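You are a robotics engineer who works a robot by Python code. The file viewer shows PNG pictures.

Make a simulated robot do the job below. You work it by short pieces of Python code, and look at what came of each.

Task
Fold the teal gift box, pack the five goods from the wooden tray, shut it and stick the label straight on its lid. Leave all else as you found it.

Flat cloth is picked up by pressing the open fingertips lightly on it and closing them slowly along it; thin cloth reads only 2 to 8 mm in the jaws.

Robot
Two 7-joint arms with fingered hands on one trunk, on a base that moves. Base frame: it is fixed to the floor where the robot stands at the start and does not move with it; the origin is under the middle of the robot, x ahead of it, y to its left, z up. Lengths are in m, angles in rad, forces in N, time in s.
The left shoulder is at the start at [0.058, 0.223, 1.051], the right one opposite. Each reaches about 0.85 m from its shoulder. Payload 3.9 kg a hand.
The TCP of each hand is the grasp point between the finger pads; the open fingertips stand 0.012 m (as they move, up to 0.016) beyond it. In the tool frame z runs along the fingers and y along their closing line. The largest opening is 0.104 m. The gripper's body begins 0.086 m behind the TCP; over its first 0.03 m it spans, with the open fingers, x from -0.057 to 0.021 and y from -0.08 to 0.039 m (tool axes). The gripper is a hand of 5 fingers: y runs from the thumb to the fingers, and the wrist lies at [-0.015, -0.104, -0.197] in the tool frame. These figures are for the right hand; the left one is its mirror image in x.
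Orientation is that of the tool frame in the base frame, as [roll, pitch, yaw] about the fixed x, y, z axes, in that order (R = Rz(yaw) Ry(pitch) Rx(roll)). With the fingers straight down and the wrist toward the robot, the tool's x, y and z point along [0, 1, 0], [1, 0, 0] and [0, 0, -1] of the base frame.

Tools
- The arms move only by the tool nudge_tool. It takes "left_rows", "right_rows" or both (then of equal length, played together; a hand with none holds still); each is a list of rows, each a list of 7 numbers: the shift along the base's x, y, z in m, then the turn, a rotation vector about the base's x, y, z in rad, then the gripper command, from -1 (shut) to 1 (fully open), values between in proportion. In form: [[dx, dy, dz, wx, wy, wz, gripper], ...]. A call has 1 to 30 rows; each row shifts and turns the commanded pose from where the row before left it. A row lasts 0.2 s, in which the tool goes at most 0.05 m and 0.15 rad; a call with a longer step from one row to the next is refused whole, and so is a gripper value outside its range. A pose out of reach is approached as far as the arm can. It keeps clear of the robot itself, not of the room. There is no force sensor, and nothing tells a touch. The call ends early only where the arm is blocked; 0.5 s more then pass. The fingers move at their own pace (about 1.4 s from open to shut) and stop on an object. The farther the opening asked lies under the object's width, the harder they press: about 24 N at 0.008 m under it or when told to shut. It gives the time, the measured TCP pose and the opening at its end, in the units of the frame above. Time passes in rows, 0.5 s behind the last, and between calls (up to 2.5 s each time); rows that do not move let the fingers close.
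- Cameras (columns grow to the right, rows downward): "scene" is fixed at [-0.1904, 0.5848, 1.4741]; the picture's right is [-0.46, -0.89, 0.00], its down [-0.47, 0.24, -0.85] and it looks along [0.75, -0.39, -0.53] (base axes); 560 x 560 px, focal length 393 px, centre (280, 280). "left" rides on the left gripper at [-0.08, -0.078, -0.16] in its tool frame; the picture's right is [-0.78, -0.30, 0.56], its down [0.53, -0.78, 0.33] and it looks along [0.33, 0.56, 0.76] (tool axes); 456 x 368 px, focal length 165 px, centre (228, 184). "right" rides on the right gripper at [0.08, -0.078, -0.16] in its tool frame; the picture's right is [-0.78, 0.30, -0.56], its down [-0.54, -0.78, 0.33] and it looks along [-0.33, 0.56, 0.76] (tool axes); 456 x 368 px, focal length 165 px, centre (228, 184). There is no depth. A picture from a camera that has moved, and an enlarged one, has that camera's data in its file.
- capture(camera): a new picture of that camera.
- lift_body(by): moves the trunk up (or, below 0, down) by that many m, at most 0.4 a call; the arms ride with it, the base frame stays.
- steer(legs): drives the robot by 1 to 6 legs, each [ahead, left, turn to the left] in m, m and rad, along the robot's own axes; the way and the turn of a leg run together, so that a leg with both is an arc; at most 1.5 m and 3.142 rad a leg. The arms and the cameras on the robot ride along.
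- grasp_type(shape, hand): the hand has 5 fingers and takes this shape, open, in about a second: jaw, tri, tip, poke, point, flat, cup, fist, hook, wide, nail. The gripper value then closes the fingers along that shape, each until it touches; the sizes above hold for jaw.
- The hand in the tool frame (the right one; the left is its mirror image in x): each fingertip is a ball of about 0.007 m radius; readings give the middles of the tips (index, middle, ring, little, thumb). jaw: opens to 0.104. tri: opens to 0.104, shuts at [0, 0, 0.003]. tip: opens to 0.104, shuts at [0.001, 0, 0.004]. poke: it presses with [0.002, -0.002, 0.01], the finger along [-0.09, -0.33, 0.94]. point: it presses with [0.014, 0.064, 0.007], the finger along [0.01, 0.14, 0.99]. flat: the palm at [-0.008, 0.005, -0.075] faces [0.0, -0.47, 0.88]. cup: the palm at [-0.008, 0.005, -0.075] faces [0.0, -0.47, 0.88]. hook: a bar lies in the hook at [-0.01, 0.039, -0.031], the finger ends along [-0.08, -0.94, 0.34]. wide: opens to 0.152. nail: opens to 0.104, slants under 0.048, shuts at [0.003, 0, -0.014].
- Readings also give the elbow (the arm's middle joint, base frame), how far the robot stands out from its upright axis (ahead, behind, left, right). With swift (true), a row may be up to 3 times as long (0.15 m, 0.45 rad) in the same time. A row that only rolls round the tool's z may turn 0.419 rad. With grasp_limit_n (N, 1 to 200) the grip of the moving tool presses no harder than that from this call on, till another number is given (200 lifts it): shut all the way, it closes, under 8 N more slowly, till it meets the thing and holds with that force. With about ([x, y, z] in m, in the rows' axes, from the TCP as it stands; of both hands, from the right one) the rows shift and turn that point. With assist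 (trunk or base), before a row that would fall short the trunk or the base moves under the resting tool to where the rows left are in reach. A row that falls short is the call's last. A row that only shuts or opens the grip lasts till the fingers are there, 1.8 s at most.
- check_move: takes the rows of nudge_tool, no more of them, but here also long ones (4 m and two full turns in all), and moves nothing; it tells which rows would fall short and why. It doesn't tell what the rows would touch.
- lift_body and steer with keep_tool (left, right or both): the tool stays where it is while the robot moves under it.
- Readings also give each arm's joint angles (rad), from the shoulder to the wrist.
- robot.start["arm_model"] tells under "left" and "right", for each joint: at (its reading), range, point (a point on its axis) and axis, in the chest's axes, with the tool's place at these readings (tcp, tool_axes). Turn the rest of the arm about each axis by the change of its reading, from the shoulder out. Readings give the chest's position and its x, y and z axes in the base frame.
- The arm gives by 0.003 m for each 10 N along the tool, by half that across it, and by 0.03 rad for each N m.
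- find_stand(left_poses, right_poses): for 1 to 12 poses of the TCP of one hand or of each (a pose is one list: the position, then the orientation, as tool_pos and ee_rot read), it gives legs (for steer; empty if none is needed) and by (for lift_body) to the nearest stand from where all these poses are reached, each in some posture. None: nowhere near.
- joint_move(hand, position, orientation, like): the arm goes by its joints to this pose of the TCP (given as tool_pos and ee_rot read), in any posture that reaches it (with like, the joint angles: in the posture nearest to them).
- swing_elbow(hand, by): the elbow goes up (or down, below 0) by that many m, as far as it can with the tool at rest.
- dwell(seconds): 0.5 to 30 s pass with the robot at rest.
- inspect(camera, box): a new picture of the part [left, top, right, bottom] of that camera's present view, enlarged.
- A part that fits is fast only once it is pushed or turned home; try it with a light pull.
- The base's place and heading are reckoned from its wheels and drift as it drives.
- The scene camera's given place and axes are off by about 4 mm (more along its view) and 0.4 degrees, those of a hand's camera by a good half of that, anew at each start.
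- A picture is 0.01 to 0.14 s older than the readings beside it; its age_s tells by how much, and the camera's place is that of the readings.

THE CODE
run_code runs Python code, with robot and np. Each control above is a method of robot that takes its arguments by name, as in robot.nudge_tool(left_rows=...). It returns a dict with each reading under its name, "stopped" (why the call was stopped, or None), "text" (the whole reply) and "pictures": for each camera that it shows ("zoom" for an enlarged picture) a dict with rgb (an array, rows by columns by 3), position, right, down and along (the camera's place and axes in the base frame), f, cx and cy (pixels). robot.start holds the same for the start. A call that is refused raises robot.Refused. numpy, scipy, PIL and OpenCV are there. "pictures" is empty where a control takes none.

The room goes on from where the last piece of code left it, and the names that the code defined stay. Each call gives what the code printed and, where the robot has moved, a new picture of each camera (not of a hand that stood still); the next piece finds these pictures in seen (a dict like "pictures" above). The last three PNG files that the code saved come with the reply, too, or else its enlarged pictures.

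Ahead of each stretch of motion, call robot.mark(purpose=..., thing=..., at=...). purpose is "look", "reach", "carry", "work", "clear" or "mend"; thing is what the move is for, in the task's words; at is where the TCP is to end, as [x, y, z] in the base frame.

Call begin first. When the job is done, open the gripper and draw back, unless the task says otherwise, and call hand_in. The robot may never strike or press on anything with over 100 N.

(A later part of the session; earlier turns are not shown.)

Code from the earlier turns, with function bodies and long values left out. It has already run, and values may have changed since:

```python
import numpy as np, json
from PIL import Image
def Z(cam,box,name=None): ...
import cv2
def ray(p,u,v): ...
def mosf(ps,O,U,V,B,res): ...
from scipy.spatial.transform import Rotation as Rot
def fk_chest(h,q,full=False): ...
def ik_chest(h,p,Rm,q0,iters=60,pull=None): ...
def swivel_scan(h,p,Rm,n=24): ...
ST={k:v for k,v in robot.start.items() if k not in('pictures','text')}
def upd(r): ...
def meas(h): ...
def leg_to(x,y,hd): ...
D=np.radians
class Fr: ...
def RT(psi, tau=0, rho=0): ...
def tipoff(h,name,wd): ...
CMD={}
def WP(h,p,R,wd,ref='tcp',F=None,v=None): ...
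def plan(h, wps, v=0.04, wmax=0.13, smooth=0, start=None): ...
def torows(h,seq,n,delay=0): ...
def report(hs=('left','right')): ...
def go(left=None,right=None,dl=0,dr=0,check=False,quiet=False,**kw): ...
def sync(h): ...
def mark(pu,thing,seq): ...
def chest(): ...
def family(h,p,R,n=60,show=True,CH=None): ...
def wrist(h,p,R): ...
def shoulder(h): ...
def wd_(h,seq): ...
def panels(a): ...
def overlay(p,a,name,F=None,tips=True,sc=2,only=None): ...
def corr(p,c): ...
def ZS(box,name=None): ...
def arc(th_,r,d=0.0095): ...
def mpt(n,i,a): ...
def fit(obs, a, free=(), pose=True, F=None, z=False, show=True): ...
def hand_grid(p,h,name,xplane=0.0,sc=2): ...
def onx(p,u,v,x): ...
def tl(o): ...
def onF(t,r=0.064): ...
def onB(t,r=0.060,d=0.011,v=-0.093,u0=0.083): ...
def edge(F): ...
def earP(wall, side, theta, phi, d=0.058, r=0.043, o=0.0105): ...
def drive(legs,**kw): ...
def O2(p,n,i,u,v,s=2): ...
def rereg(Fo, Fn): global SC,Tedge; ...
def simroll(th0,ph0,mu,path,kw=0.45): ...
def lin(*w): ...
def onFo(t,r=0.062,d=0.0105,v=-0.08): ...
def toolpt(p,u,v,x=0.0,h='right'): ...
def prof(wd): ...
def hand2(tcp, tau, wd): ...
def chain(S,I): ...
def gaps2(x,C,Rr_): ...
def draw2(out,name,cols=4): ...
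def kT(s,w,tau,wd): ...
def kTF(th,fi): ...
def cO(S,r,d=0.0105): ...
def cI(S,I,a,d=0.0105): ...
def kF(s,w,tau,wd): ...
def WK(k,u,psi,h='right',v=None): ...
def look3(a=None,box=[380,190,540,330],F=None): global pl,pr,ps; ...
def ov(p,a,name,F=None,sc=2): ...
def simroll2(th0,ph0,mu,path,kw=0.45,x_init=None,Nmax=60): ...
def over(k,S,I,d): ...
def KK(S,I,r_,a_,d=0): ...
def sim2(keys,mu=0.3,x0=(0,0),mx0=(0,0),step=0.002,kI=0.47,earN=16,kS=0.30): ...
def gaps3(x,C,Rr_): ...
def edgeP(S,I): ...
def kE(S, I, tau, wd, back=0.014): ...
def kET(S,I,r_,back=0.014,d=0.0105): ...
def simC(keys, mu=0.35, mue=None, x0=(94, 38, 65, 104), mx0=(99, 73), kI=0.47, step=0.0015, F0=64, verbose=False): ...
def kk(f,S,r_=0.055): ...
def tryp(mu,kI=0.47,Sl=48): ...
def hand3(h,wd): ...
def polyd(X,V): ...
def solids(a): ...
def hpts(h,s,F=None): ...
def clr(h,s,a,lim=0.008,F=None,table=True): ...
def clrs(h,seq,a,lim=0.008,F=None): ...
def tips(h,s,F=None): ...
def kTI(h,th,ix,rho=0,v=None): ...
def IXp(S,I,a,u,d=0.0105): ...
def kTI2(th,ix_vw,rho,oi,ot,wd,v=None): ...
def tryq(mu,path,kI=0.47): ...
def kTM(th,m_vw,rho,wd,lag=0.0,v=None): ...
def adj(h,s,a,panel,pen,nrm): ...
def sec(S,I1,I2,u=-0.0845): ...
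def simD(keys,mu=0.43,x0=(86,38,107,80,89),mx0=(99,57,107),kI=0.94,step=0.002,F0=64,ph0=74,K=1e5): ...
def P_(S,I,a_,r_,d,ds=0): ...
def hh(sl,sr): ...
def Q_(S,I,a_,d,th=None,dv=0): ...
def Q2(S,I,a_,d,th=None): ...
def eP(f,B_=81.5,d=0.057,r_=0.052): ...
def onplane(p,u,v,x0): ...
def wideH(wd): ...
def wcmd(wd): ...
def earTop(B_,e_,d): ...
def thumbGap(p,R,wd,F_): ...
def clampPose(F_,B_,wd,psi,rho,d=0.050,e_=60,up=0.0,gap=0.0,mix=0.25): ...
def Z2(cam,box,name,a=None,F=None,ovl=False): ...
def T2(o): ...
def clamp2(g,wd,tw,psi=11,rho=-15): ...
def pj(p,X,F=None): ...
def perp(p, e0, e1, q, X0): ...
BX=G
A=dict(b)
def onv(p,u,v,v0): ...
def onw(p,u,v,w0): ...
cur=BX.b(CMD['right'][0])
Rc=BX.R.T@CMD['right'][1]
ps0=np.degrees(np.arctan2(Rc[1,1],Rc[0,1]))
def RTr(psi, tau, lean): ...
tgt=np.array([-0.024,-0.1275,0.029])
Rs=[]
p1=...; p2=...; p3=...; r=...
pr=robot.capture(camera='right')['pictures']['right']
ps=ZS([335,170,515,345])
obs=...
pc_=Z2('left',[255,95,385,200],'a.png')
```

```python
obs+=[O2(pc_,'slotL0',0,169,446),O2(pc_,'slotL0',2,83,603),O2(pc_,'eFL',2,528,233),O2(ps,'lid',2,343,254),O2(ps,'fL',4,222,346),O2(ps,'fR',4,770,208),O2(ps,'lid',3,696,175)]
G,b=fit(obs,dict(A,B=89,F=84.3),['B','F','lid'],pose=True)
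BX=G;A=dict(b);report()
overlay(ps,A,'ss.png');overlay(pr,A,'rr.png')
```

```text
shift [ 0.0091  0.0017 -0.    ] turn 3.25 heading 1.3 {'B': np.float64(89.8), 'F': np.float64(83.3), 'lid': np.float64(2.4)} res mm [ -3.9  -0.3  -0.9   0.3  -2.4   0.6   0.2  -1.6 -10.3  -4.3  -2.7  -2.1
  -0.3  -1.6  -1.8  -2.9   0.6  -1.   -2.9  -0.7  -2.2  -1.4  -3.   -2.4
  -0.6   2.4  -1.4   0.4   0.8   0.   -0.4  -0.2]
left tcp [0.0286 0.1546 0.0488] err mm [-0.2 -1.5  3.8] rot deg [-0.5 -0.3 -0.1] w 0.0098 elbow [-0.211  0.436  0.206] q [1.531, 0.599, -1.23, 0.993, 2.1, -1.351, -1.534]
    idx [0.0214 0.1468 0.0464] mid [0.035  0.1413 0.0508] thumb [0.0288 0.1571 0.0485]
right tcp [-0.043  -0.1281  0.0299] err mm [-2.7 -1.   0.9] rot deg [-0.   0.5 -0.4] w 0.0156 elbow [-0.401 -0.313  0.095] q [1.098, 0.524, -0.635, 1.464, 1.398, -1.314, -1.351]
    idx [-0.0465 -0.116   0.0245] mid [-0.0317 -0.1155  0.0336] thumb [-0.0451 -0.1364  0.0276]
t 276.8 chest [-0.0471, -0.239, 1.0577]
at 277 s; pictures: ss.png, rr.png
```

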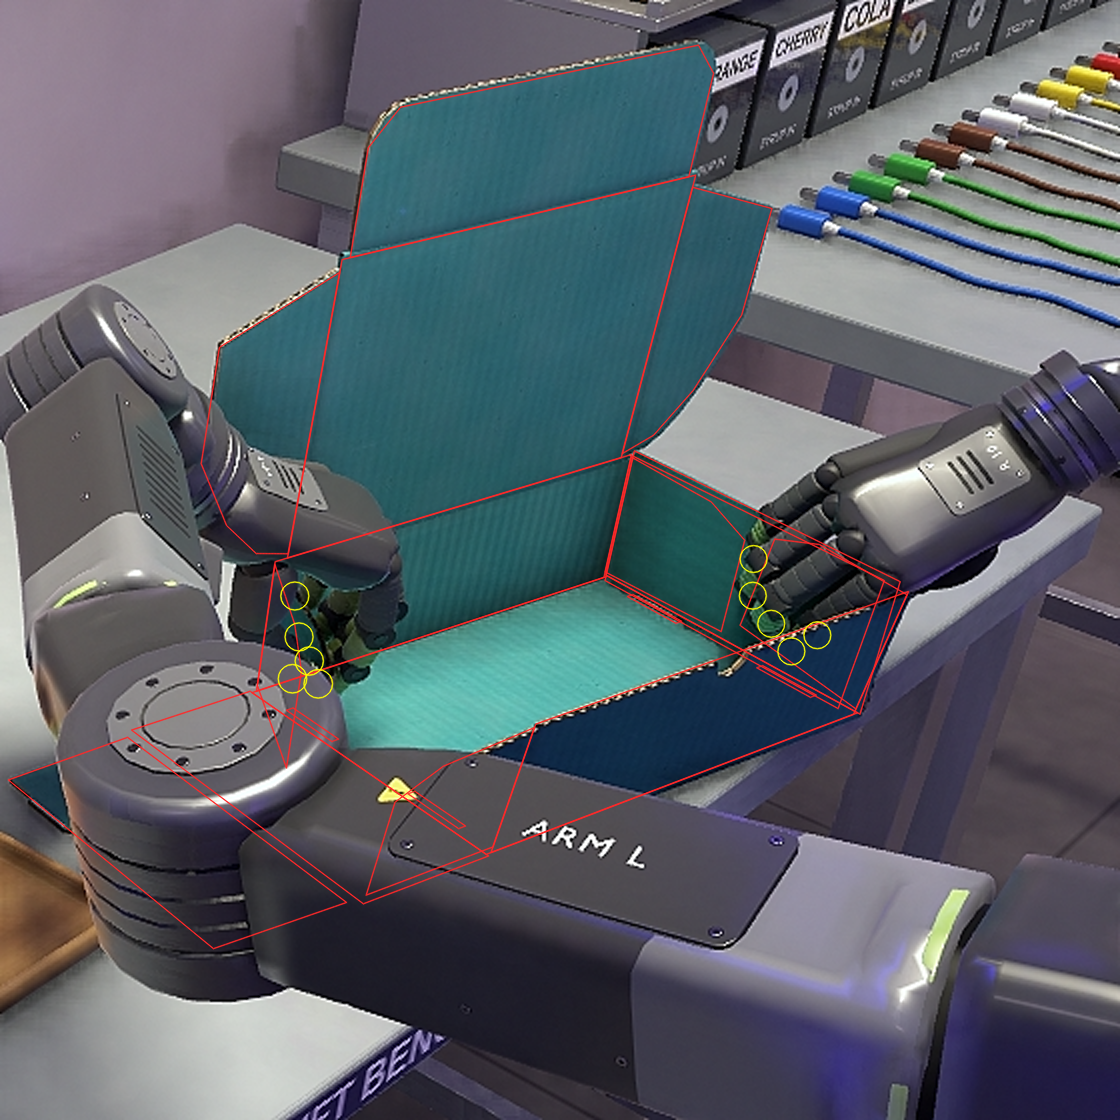

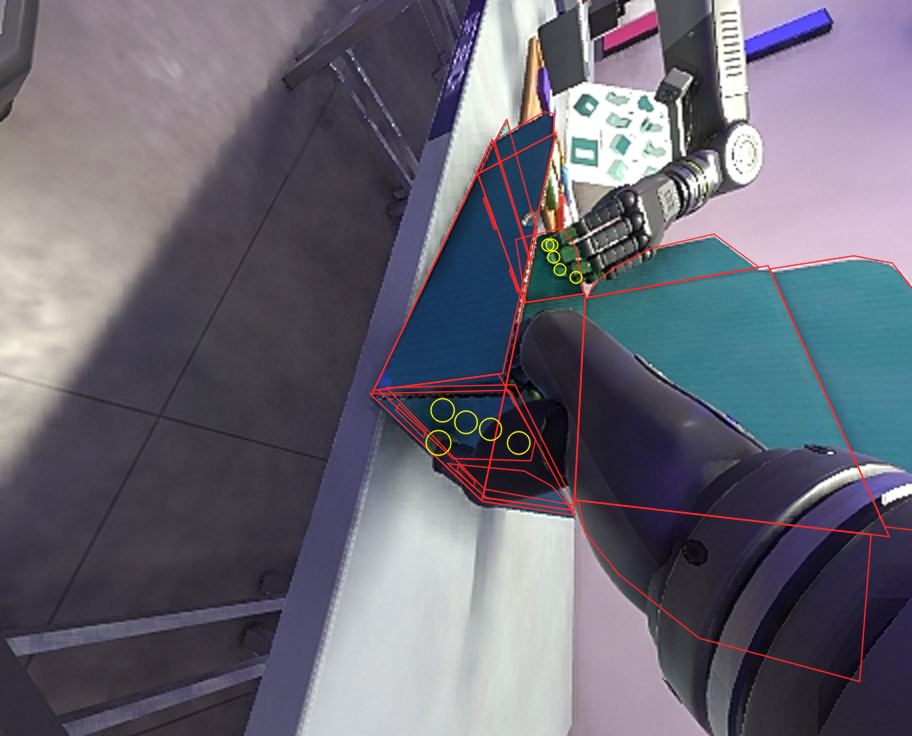

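```python
q,R=meas('right')
def ontool(p,u,v,x0):
    o,d=ray(p,u/2,v/2);ol=R.T@(o-q);dl=R.T@d;t=(x0-ol[0])/dl[0];X=ol+t*dl;return np.round(X,4),np.round(BX.b(q+R@X),4)
for nm,(u,v) in dict(a=(572,270),b=(585,320),c=(620,365),d=(655,392),e=(690,405),f=(705,460),thenar1=(600,397),thenar2=(540,420),thenar3=(470,480)).items():
    for x0 in (0.005,0.013): print(nm,x0,*ontool(p3,u,v,x0))
```

```text
a 0.005 [ 0.005   0.0261 -0.0586] [-0.0757 -0.103   0.0793]
a 0.013 [ 0.013   0.0151 -0.0696] [-0.0883 -0.1139  0.0845]
b 0.005 [ 0.005   0.0127 -0.065 ] [-0.0791 -0.1166  0.0844]
b 0.013 [ 0.013   0.0031 -0.0753] [-0.0914 -0.1261  0.0891]
c 0.005 [ 0.005   0.0005 -0.0749] [-0.0843 -0.1289  0.0926]
c 0.013 [ 0.013  -0.0078 -0.0841] [-0.096  -0.1371  0.0964]
d 0.005 [ 0.005  -0.0065 -0.0826] [-0.0882 -0.1361  0.099 ]
d 0.013 [ 0.013  -0.0141 -0.0909] [-0.0995 -0.1435  0.1021]
e 0.005 [ 0.005  -0.0105 -0.0888] [-0.0914 -0.1402  0.1043]
e 0.013 [ 0.013  -0.0176 -0.0965] [-0.1023 -0.1471  0.1068]
f 0.005 [ 0.005  -0.0191 -0.0922] [-0.0933 -0.1489  0.107 ]
f 0.013 [ 0.013  -0.0253 -0.0996] [-0.104  -0.1549  0.1092]
thenar1 0.005 [ 0.005  -0.0041 -0.0721] [-0.083  -0.1334  0.09  ]
thenar1 0.013 [ 0.013  -0.0119 -0.0816] [-0.0948 -0.1411  0.094 ]
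thenar2 0.005 [ 0.005  -0.0044 -0.0598] [-0.0769 -0.1335  0.0792]
thenar2 0.013 [ 0.013  -0.0121 -0.0706] [-0.0894 -0.1412  0.0844]
thenar3 0.005 [ 0.005  -0.0116 -0.0456] [-0.0701 -0.1404  0.0667]
thenar3 0.013 [ 0.013  -0.0186 -0.058 ] [-0.0833 -0.1473  0.0733]
at 277 s; pictures: none, as the robot has not moved
```

```python
cur=BX.b(CMD['right'][0]);Rc=BX.R.T@CMD['right'][1];print(cur)
tgt=np.array([0.012,-0.1275,0.032])
Rs=[]
for f,wd in ((0.0,0.03),(0.2,0.032),(0.5,0.032),(0.8,0.032),(1,0.026),(1,0.012),(1,0.0)):
    Rs.append(WP('right',cur+(tgt-cur)*f+[0,0.002*(wd>0.028),0],Rot.from_euler('z',D(5*f)).as_matrix()@Rc,wd)[:3])
mark('work','right side wall of the gift box (press its tabs home)',Rs)
r=go(None,Rs,grasp_limit_n=12)
print(ST['right_fingertips'])
p2=Z2('scene',[420,235,490,305],'a.png')
p3=Z2('right',[170,130,310,260],'b.png')
p1=Z2('left',[155,75,245,185],'c.png')
```

```text
[-0.04033965 -0.12706928  0.02900001]
left tcp [0.0271 0.1557 0.0489] err mm [-1.7 -0.4  3.9] rot deg [-0.5 -0.2  0.1] w 0.0087 elbow [-0.212  0.437  0.203] q [1.531, 0.602, -1.23, 0.998, 2.098, -1.349, -1.529]
    idx [0.0227 0.1471 0.047 ] mid [0.0351 0.1426 0.0509] thumb [0.0273 0.1582 0.0486]
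right tcp [ 0.0105 -0.1291  0.0324] err mm [-1.5 -1.6  0.4] rot deg [-0.1 -0.1 -0.1] w 0.0201 elbow [-0.358 -0.277  0.122] q [1.241, 0.387, -0.653, 1.114, 1.443, -1.361, -1.604]
    idx [ 0.0056 -0.1144  0.0272] mid [ 0.0204 -0.1127  0.0359] thumb [ 0.0116 -0.1399  0.0313]
t 279.2 chest [-0.0475, -0.2385, 1.0577]
[[0.0062, 0.0148, 0.003], [-0.011, 0.0158, 0.003], [-0.027, 0.0159, 0.0006], [-0.0424, 0.0171, -0.0133], [0.0, -0.0109, 0.0008]]
at 280 s; pictures: scene, right, a.png, b.png, c.png
```

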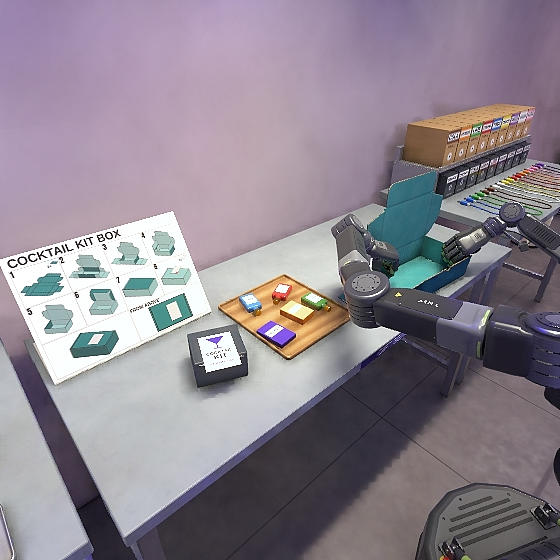

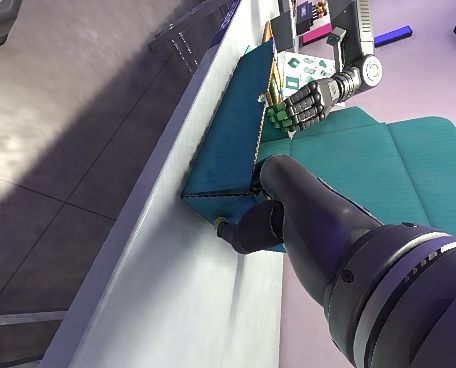

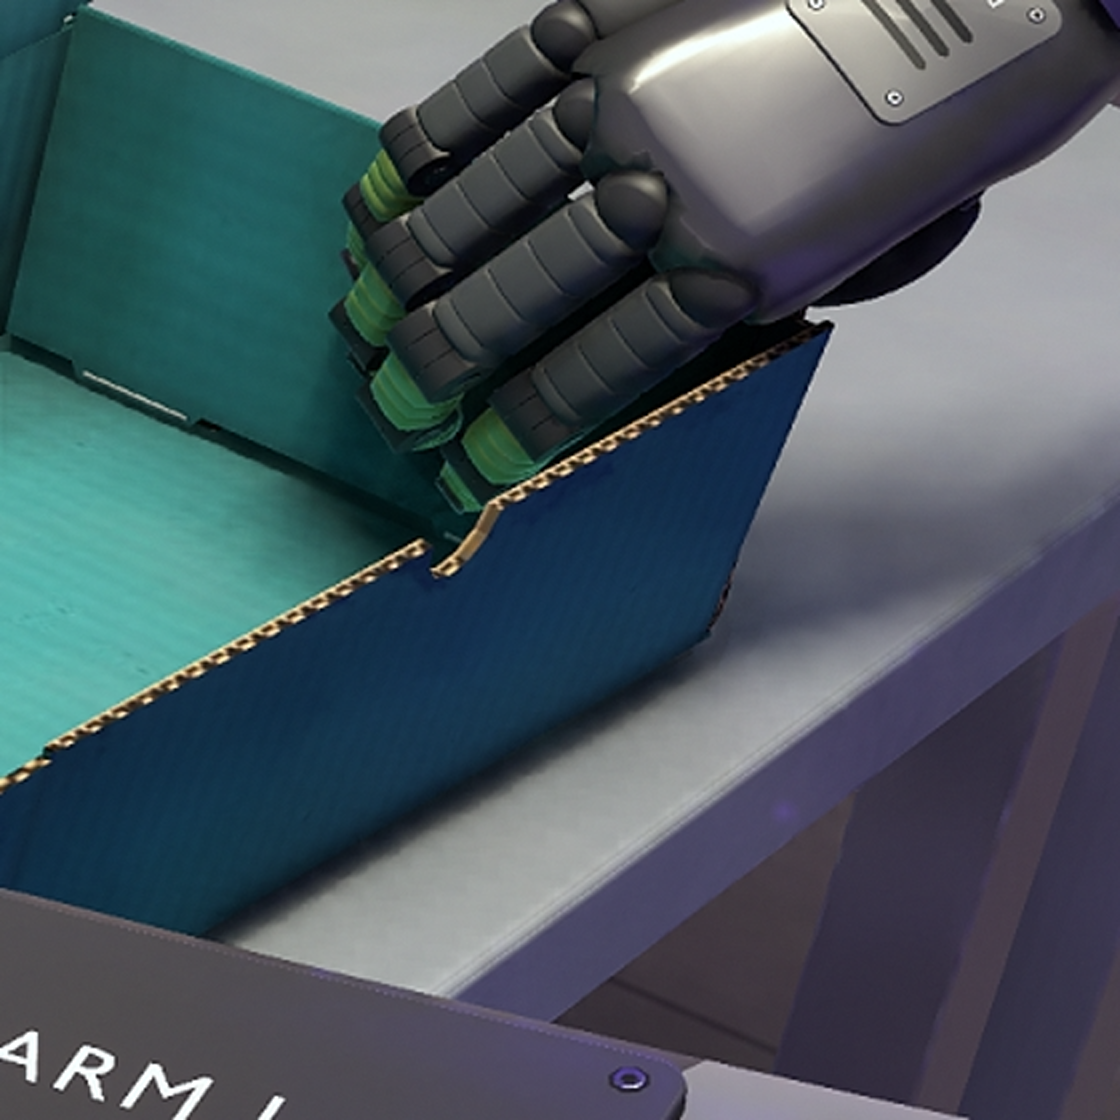

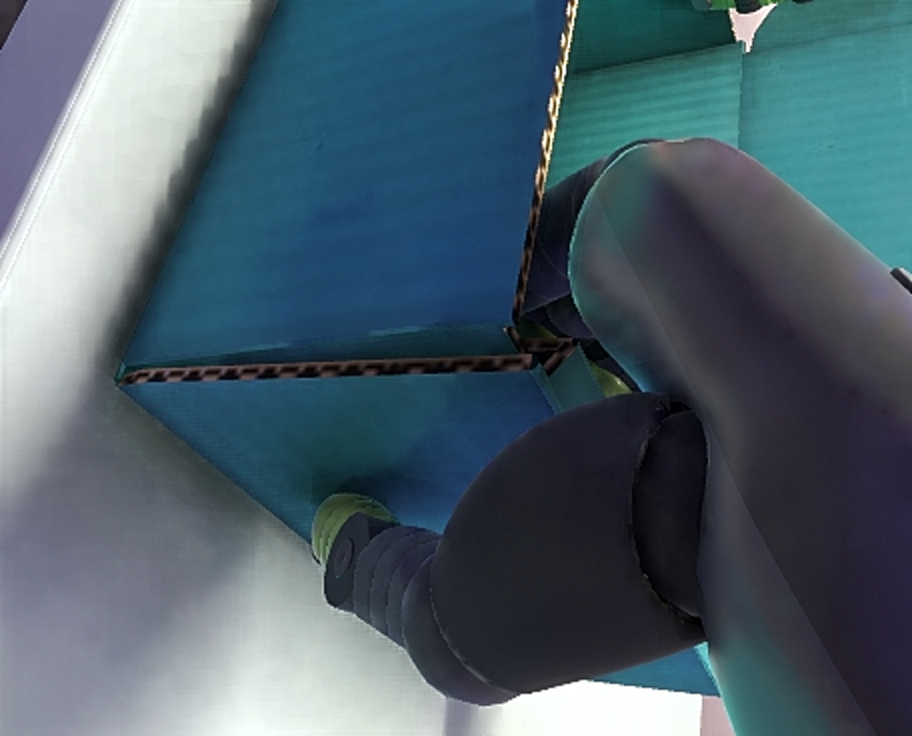

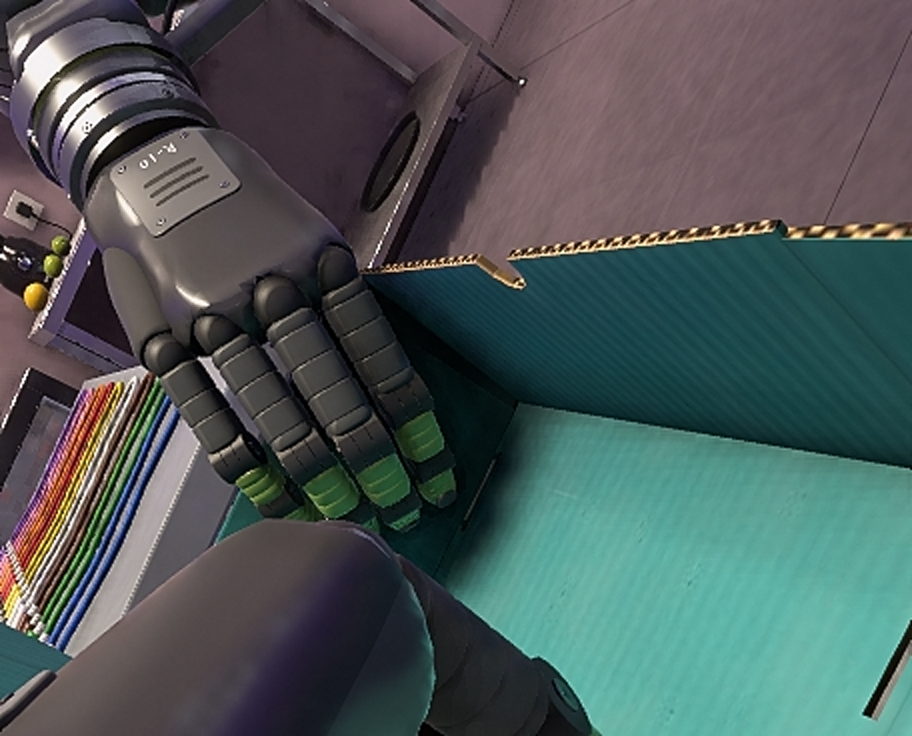

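```python
pl=robot.capture(camera='left')['pictures']['left'];pr=robot.capture(camera='right')['pictures']['right'];ps=ZS([335,170,515,345])
obs=[O2(p2,'F',0,709,636),O2(p2,'slotR1',0,203,431),O2(p2,'slotR1',3,75,374),O2(p1,'F',0,519,402),O2(p1,'F',2,780,233),O2(p3,'SR',0,126,375),O2(p3,'SR',1,530,361),O2(p3,'F',3,518,318),O2(p2,'F',3,824,324),O2(p2,'F',2,46,748),O2(p1,'slotL0',1,876,719)]
G,b=fit(obs,dict(A),['F'],pose=True)
BX=G;A=dict(b);report()
cur=BX.b(CMD['right'][0]);Rc=BX.R.T@CMD['right'][1];print(cur,np.round(Rc,3))
Rs=[]
for f,w_ in ((0.4,0.029),(0.8,0.025),(1,0.02),(1,0.015),(1,0.01),(1,0.005)):
    Rs.append(WP('right',[cur[0],cur[1],w_],Rot.from_euler('y',D(10*f)).as_matrix()@Rc,0.0)[:3])
mark('work','right side wall of the gift box (press its tabs home)',Rs)
r=go(None,Rs,grasp_limit_n=10)
print(ST['right_fingertips'])
p2=Z2('scene',[415,245,455,285],'a.png')
p3=Z2('right',[170,130,310,260],'b.png')
p1=Z2('left',[155,75,245,185],'c.png')
```

```text
shift [ 0.0364 -0.003   0.    ] turn 5.43 heading 6.73 {'F': np.float64(75.2)} res mm [ -8.7  -0.7  -0.1  -1.1  -0.2  -2.2  -0.1   4.8  -5.4   5.7  -3.4   0.8
  -2.7   1.9  -8.8  -5.2   4.3   5.4  -6.8  -2.6   4.  -15.4]
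left tcp [0.0058 0.1588 0.0489] err mm [-1.7 -0.3  3.9] rot deg [-0.5 -0.2  0.1] w 0.0087 elbow [-0.206  0.461  0.203] q [1.531, 0.602, -1.23, 0.998, 2.098, -1.349, -1.529]
    idx [0.0006 0.1506 0.047 ] mid [0.0125 0.145  0.0509] thumb [0.0062 0.1613 0.0486]
right tcp [-0.0378 -0.1231  0.0324] err mm [-1.7 -1.5  0.4] rot deg [-0.1 -0.1 -0.1] w 0.0201 elbow [-0.419 -0.235  0.122] q [1.241, 0.387, -0.653, 1.114, 1.443, -1.361, -1.604]
    idx [-0.0412 -0.108   0.0272] mid [-0.0263 -0.1077  0.0359] thumb [-0.0376 -0.134   0.0313]
t 279.2 chest [-0.0475, -0.2385, 1.0577]
[-0.03609679 -0.12167151  0.03199999] [[-0.865  0.023  0.501]
 [ 0.038  0.999  0.02 ]
 [-0.5    0.037 -0.865]]
left tcp [0.0081 0.1584 0.0492] err mm [ 0.6 -0.6  4.2] rot deg [-0.5 -0.2  0.2] w 0.0083 elbow [-0.205  0.462  0.2  ] q [1.531, 0.597, -1.23, 0.988, 2.098, -1.349, -1.534]
    idx [0.0028 0.1503 0.0473] mid [0.0148 0.1446 0.0512] thumb [0.0085 0.1609 0.0489]
right tcp [-0.0371 -0.1232  0.0157] err mm [-1.  -1.5 10.7] rot deg [ 0.2 -0.7 -0.1] w 0.0141 elbow [-0.392 -0.215  0.142] q [1.33, 0.302, -0.691, 0.876, 1.45, -1.463, -1.616]
    idx [-0.0414 -0.1116  0.0114] mid [-0.0252 -0.1118  0.0172] thumb [-0.0361 -0.1333  0.0139]
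t 281.2 chest [-0.0485, -0.2381, 1.058]
[[0.0061, 0.0113, 0.0027], [-0.0111, 0.0118, 0.0031], [-0.0276, 0.0147, -0.0004], [-0.0428, 0.015, -0.0114], [-0.0007, -0.0101, 0.0018]]
at 281 s; pictures: scene, right, a.png, b.png, c.png
```

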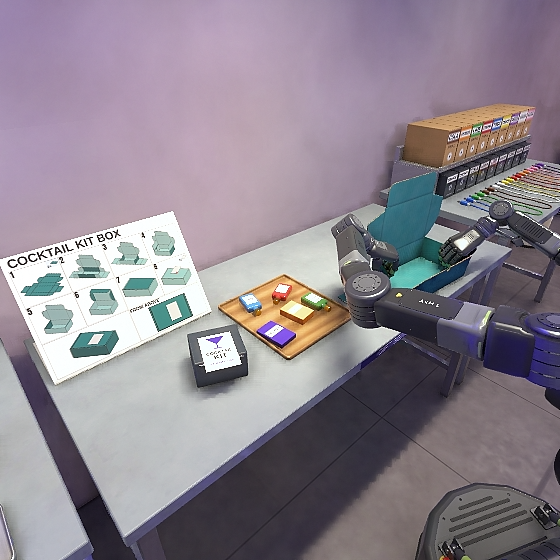

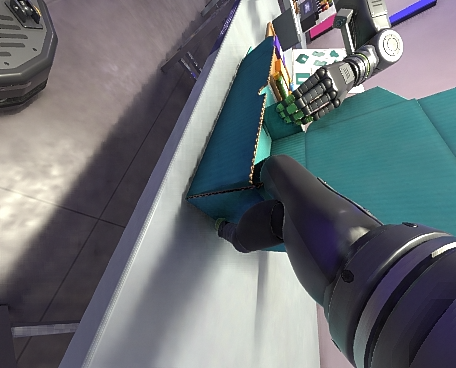

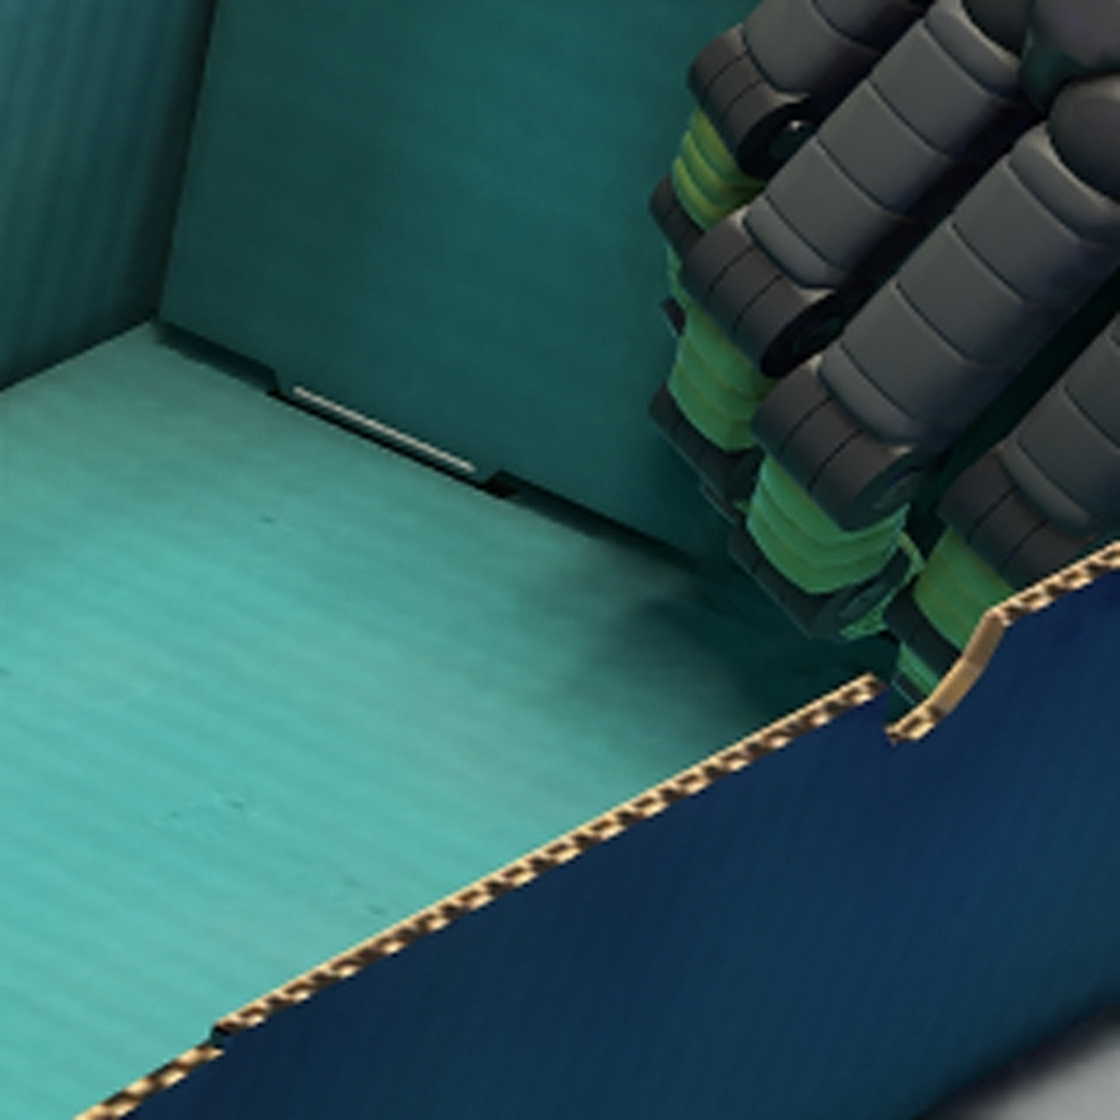

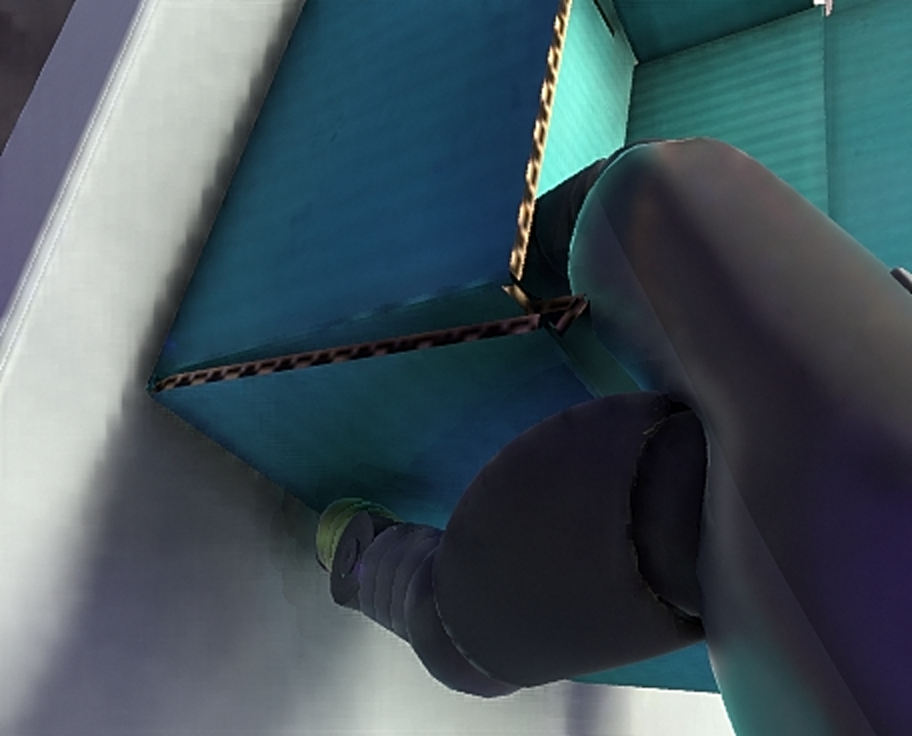

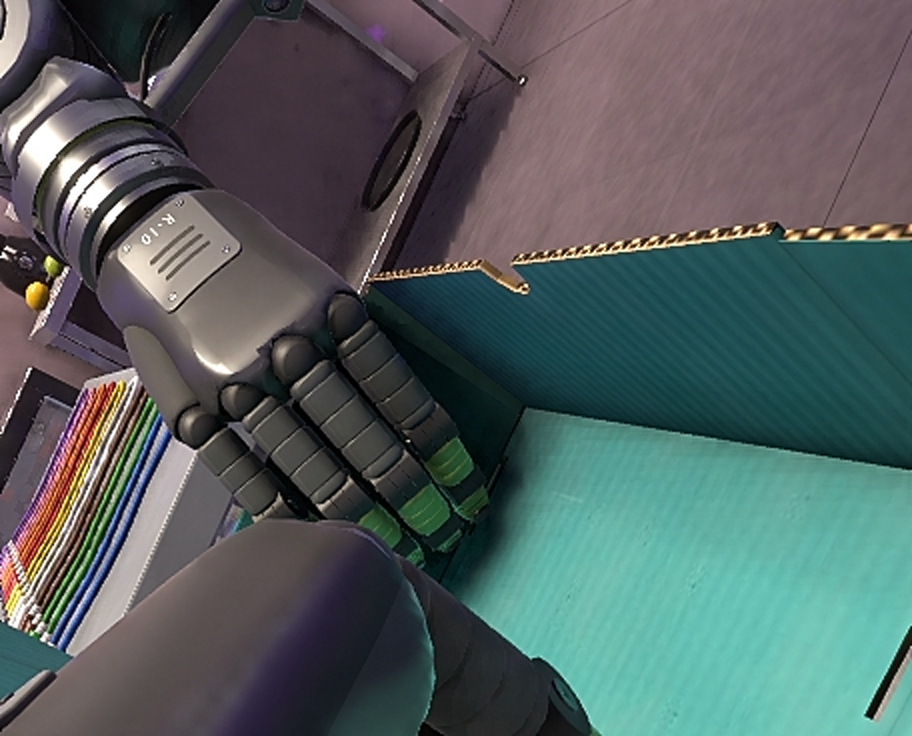

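```python
pa_=Z2('scene',[421,255,437,267],'a.png')
pb_=Z2('right',[238,166,282,202],'b.png')
pc_=Z2('left',[255,95,385,220],'c.png')
```

```text
at 281 s; pictures: a.png, b.png, c.png
```

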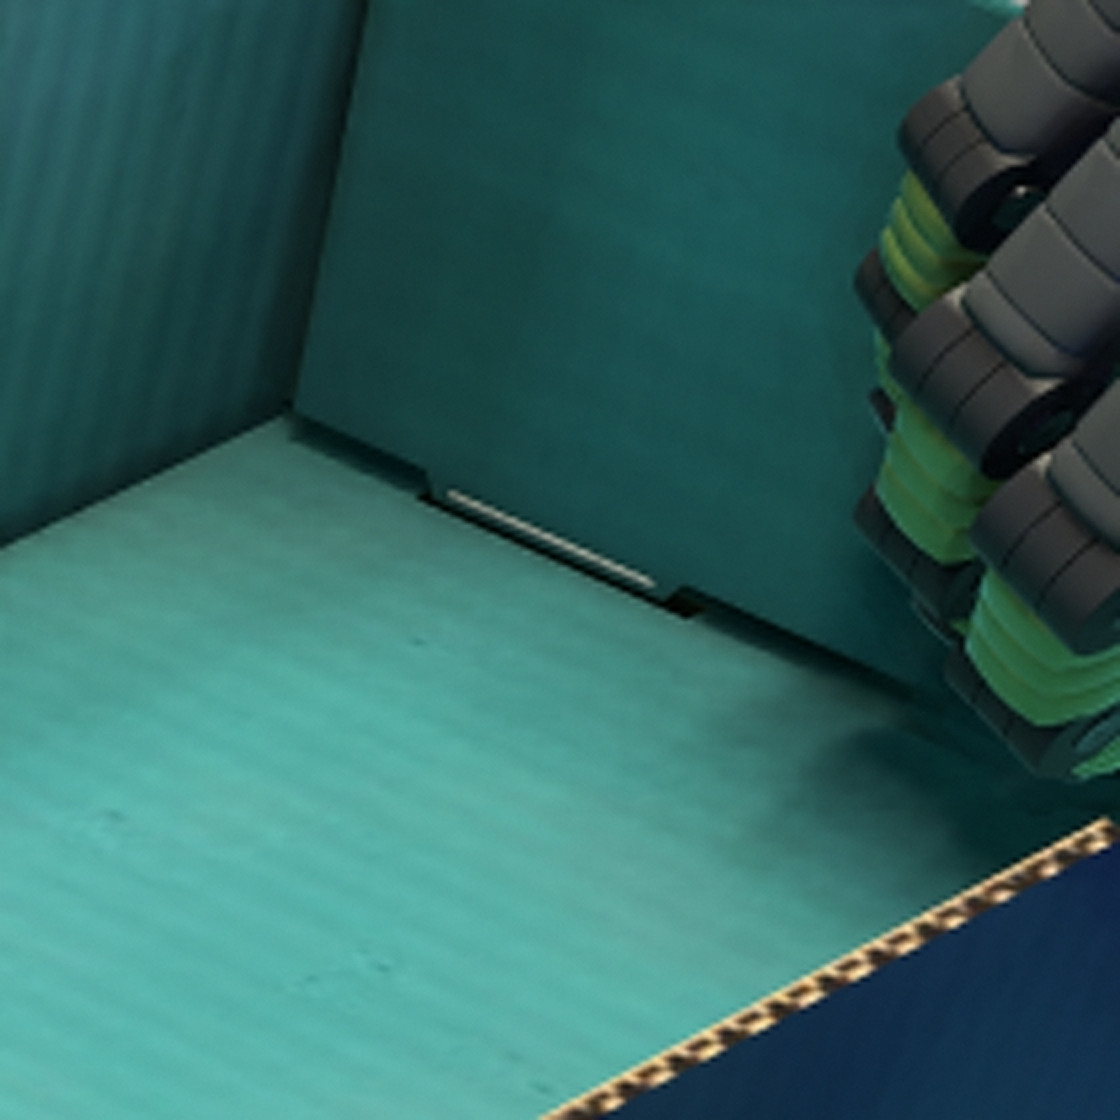

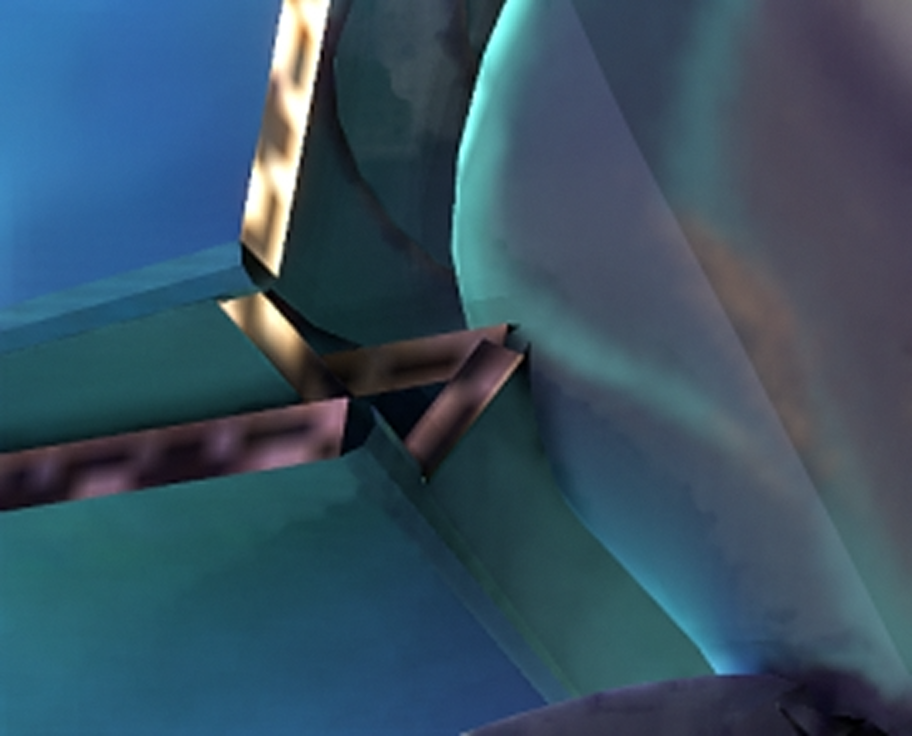

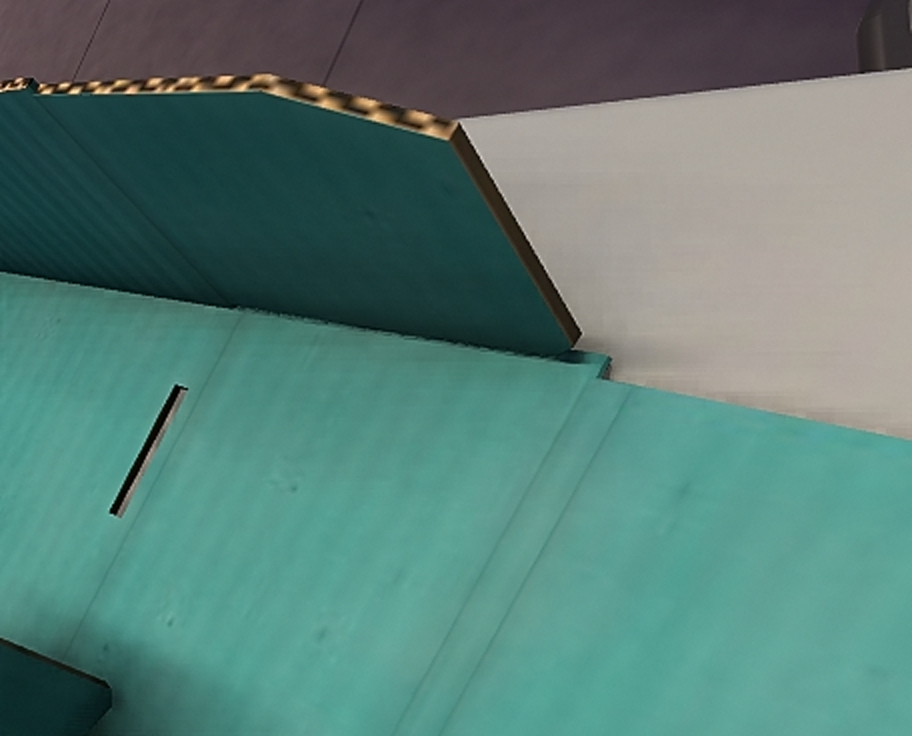

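```python
obs=[O2(pc_,'slotL0',0,176,384),O2(pc_,'slotL0',1,188,387),O2(pc_,'slotL0',3,109,513),O2(pc_,'slotL0',2,121,517),O2(pa_,'slotR1',0,688,619),O2(pa_,'slotR1',3,415,497),O2(p3,'SR',0,157,385),O2(p3,'SR',1,540,322),O2(p3,'F',3,521,283),O2(pc_,'eFL',2,450,140),O2(p2,'F',2,222,1025)]
G,b=fit(obs,dict(A,F=84),['F'],pose=True)
BX=G;A=dict(b);report()
for q in ((243,310),(70,650),(587,378),(395,733),(630,388),(442,733),(611,357),(597,378)): print(q,np.round(onw(pc_,*q,0.003),4))
def onu(p,u,v,u0):
    o,d=ray(p,u/2,v/2);o=BX.b(o);d=BX.R.T@d;return o+d*(u0-o[0])/d[0]
X=onu(pb_,345,427,-0.0845);print('outer wall top',X,onu(pb_,0,482,-0.0845),'thick',onu(pb_,347,398,-.0845)-onu(pb_,343,455,-.0845))
for u0 in (-0.0815,-0.080,-0.079):
    a_=onu(pb_,415,462,u0);b_=onu(pb_,505,350,u0);print(u0,np.round(a_,4),np.round(b_,4),'len',np.linalg.norm(b_-a_),'tilt',np.degrees(np.arctan2(*(b_-a_)[[2,1]])),'inner wall',np.round(onu(pb_,497,345,u0),4),np.round(onu(pb_,335,375,u0),4))
```

```text
shift [-0.0107  0.0068 -0.    ] turn 3.43 heading 10.16 {'F': np.float64(84.5)} res mm [-2.1 -0.8 -1.8 -0.7 -1.5 -1.8 -1.5 -1.5 -3.7 -0.5 -3.3 -0.1 -3.5 -2.
 -1.4 -1.7 -2.  -2.4 -2.8 -1.9 -2.4 -1.1]
left tcp [0.0278 0.1503 0.0492] err mm [ 0.5 -0.7  4.2] rot deg [-0.5 -0.2  0.2] w 0.0083 elbow [-0.166  0.466  0.2  ] q [1.531, 0.597, -1.23, 0.988, 2.098, -1.349, -1.534]
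    idx [0.0222 0.1424 0.0473] mid [0.0337 0.1361 0.0512] thumb [0.0284 0.1527 0.0489]
right tcp [-0.034  -0.1282  0.0157] err mm [-1.1 -1.5 10.7] rot deg [ 0.2 -0.8 -0.1] w 0.0141 elbow [-0.394 -0.199  0.142] q [1.33, 0.302, -0.691, 0.876, 1.45, -1.463, -1.616]
    idx [-0.0377 -0.1163  0.0114] mid [-0.0215 -0.1175  0.0172] thumb [-0.0337 -0.1383  0.0139]
t 281.2 chest [-0.0485, -0.2381, 1.058]
(243, 310) [-0.0814  0.132   0.003 ]
(70, 650) [0.0073 0.1331 0.003 ]
(587, 378) [-0.0791  0.2091  0.003 ]
(395, 733) [-0.0119  0.2094  0.003 ]
(630, 388) [-0.0787  0.2158  0.003 ]
(442, 733) [-0.0156  0.2162  0.003 ]
(611, 357) [-0.0833  0.2108  0.003 ]
(597, 378) [-0.0794  0.2105  0.003 ]
outer wall top [-0.0845     -0.13151437  0.08220802] [-0.0845     -0.13153834  0.06782859] thick [ 0.          0.00242574 -0.00020363]
-0.0815 [-0.0815 -0.1313  0.0834] [-0.0815 -0.127   0.0864] len 0.005181025782111506 tilt 34.60890576203443 inner wall [-0.0815 -0.1267  0.086 ] [-0.0815 -0.1269  0.0796]
-0.08 [-0.08   -0.1302  0.0826] [-0.08   -0.1259  0.0855] len 0.0052683722967656966 tilt 34.60890576203442 inner wall [-0.08   -0.1256  0.0852] [-0.08   -0.1257  0.0787]
-0.079 [-0.079  -0.1295  0.082 ] [-0.079  -0.1251  0.085 ] len 0.005326603306535152 tilt 34.60890576203451 inner wall [-0.079  -0.1248  0.0847] [-0.079  -0.1249  0.078 ]
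at 281 s; pictures: none, as the robot has not moved
```

```python
cur=BX.b(CMD['right'][0])
Rs=[(BX.w(cur+[0,0,0.002]),CMD['right'][1],0.0),(BX.w(cur+[0,0,0.004]),CMD['right'][1],0.0)]
mark('work','right side wall of the gift box (press its tabs home)',Rs)
r=go(None,Rs,grasp_limit_n=200,quiet=True)
cl=BX.b(CMD['left'][0]);Rl=CMD['left'][1]
Ls=[(BX.w(cl+[0,0,0.003]),Rl,0.016),(BX.w(cl+[0,0,0.006]),Rl,0.03),(BX.w(cl+[-0.004,0,0.03]),Rl,0.034),(BX.w(cl+[-0.015,-0.005,0.06]),Rl,0.034)]
mark('clear','rear left ear of the gift box',Ls)
r=go(Ls,None)
look3(A,box=[335,170,515,345])
```

```text
left tcp [0.0129 0.1459 0.1066] err mm [0.6 0.  1.6] rot deg [-0.3 -0.1  0.1] w 0.0328 elbow [-0.166  0.467  0.223] q [1.606, 0.623, -1.196, 1.086, 2.087, -1.393, -1.4]
    idx [-0.0047  0.1279  0.1061] mid [0.0094 0.1191 0.1095] thumb [0.027  0.1661 0.0996]
right tcp [-0.0319 -0.1286  0.0143] err mm [ 1.1 -1.9  5.3] rot deg [-0.1 -0.4  0.3] w 0.011 elbow [-0.393 -0.196  0.14 ] q [1.335, 0.302, -0.695, 0.873, 1.449, -1.47, -1.62]
    idx [-0.0362 -0.118   0.0107] mid [-0.0195 -0.1178  0.0156] thumb [-0.0324 -0.1364  0.0132]
t 283.6 chest [-0.047, -0.2382, 1.059]
at 284 s; pictures: scene, left, ll.png, rr.png, ss.png
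```

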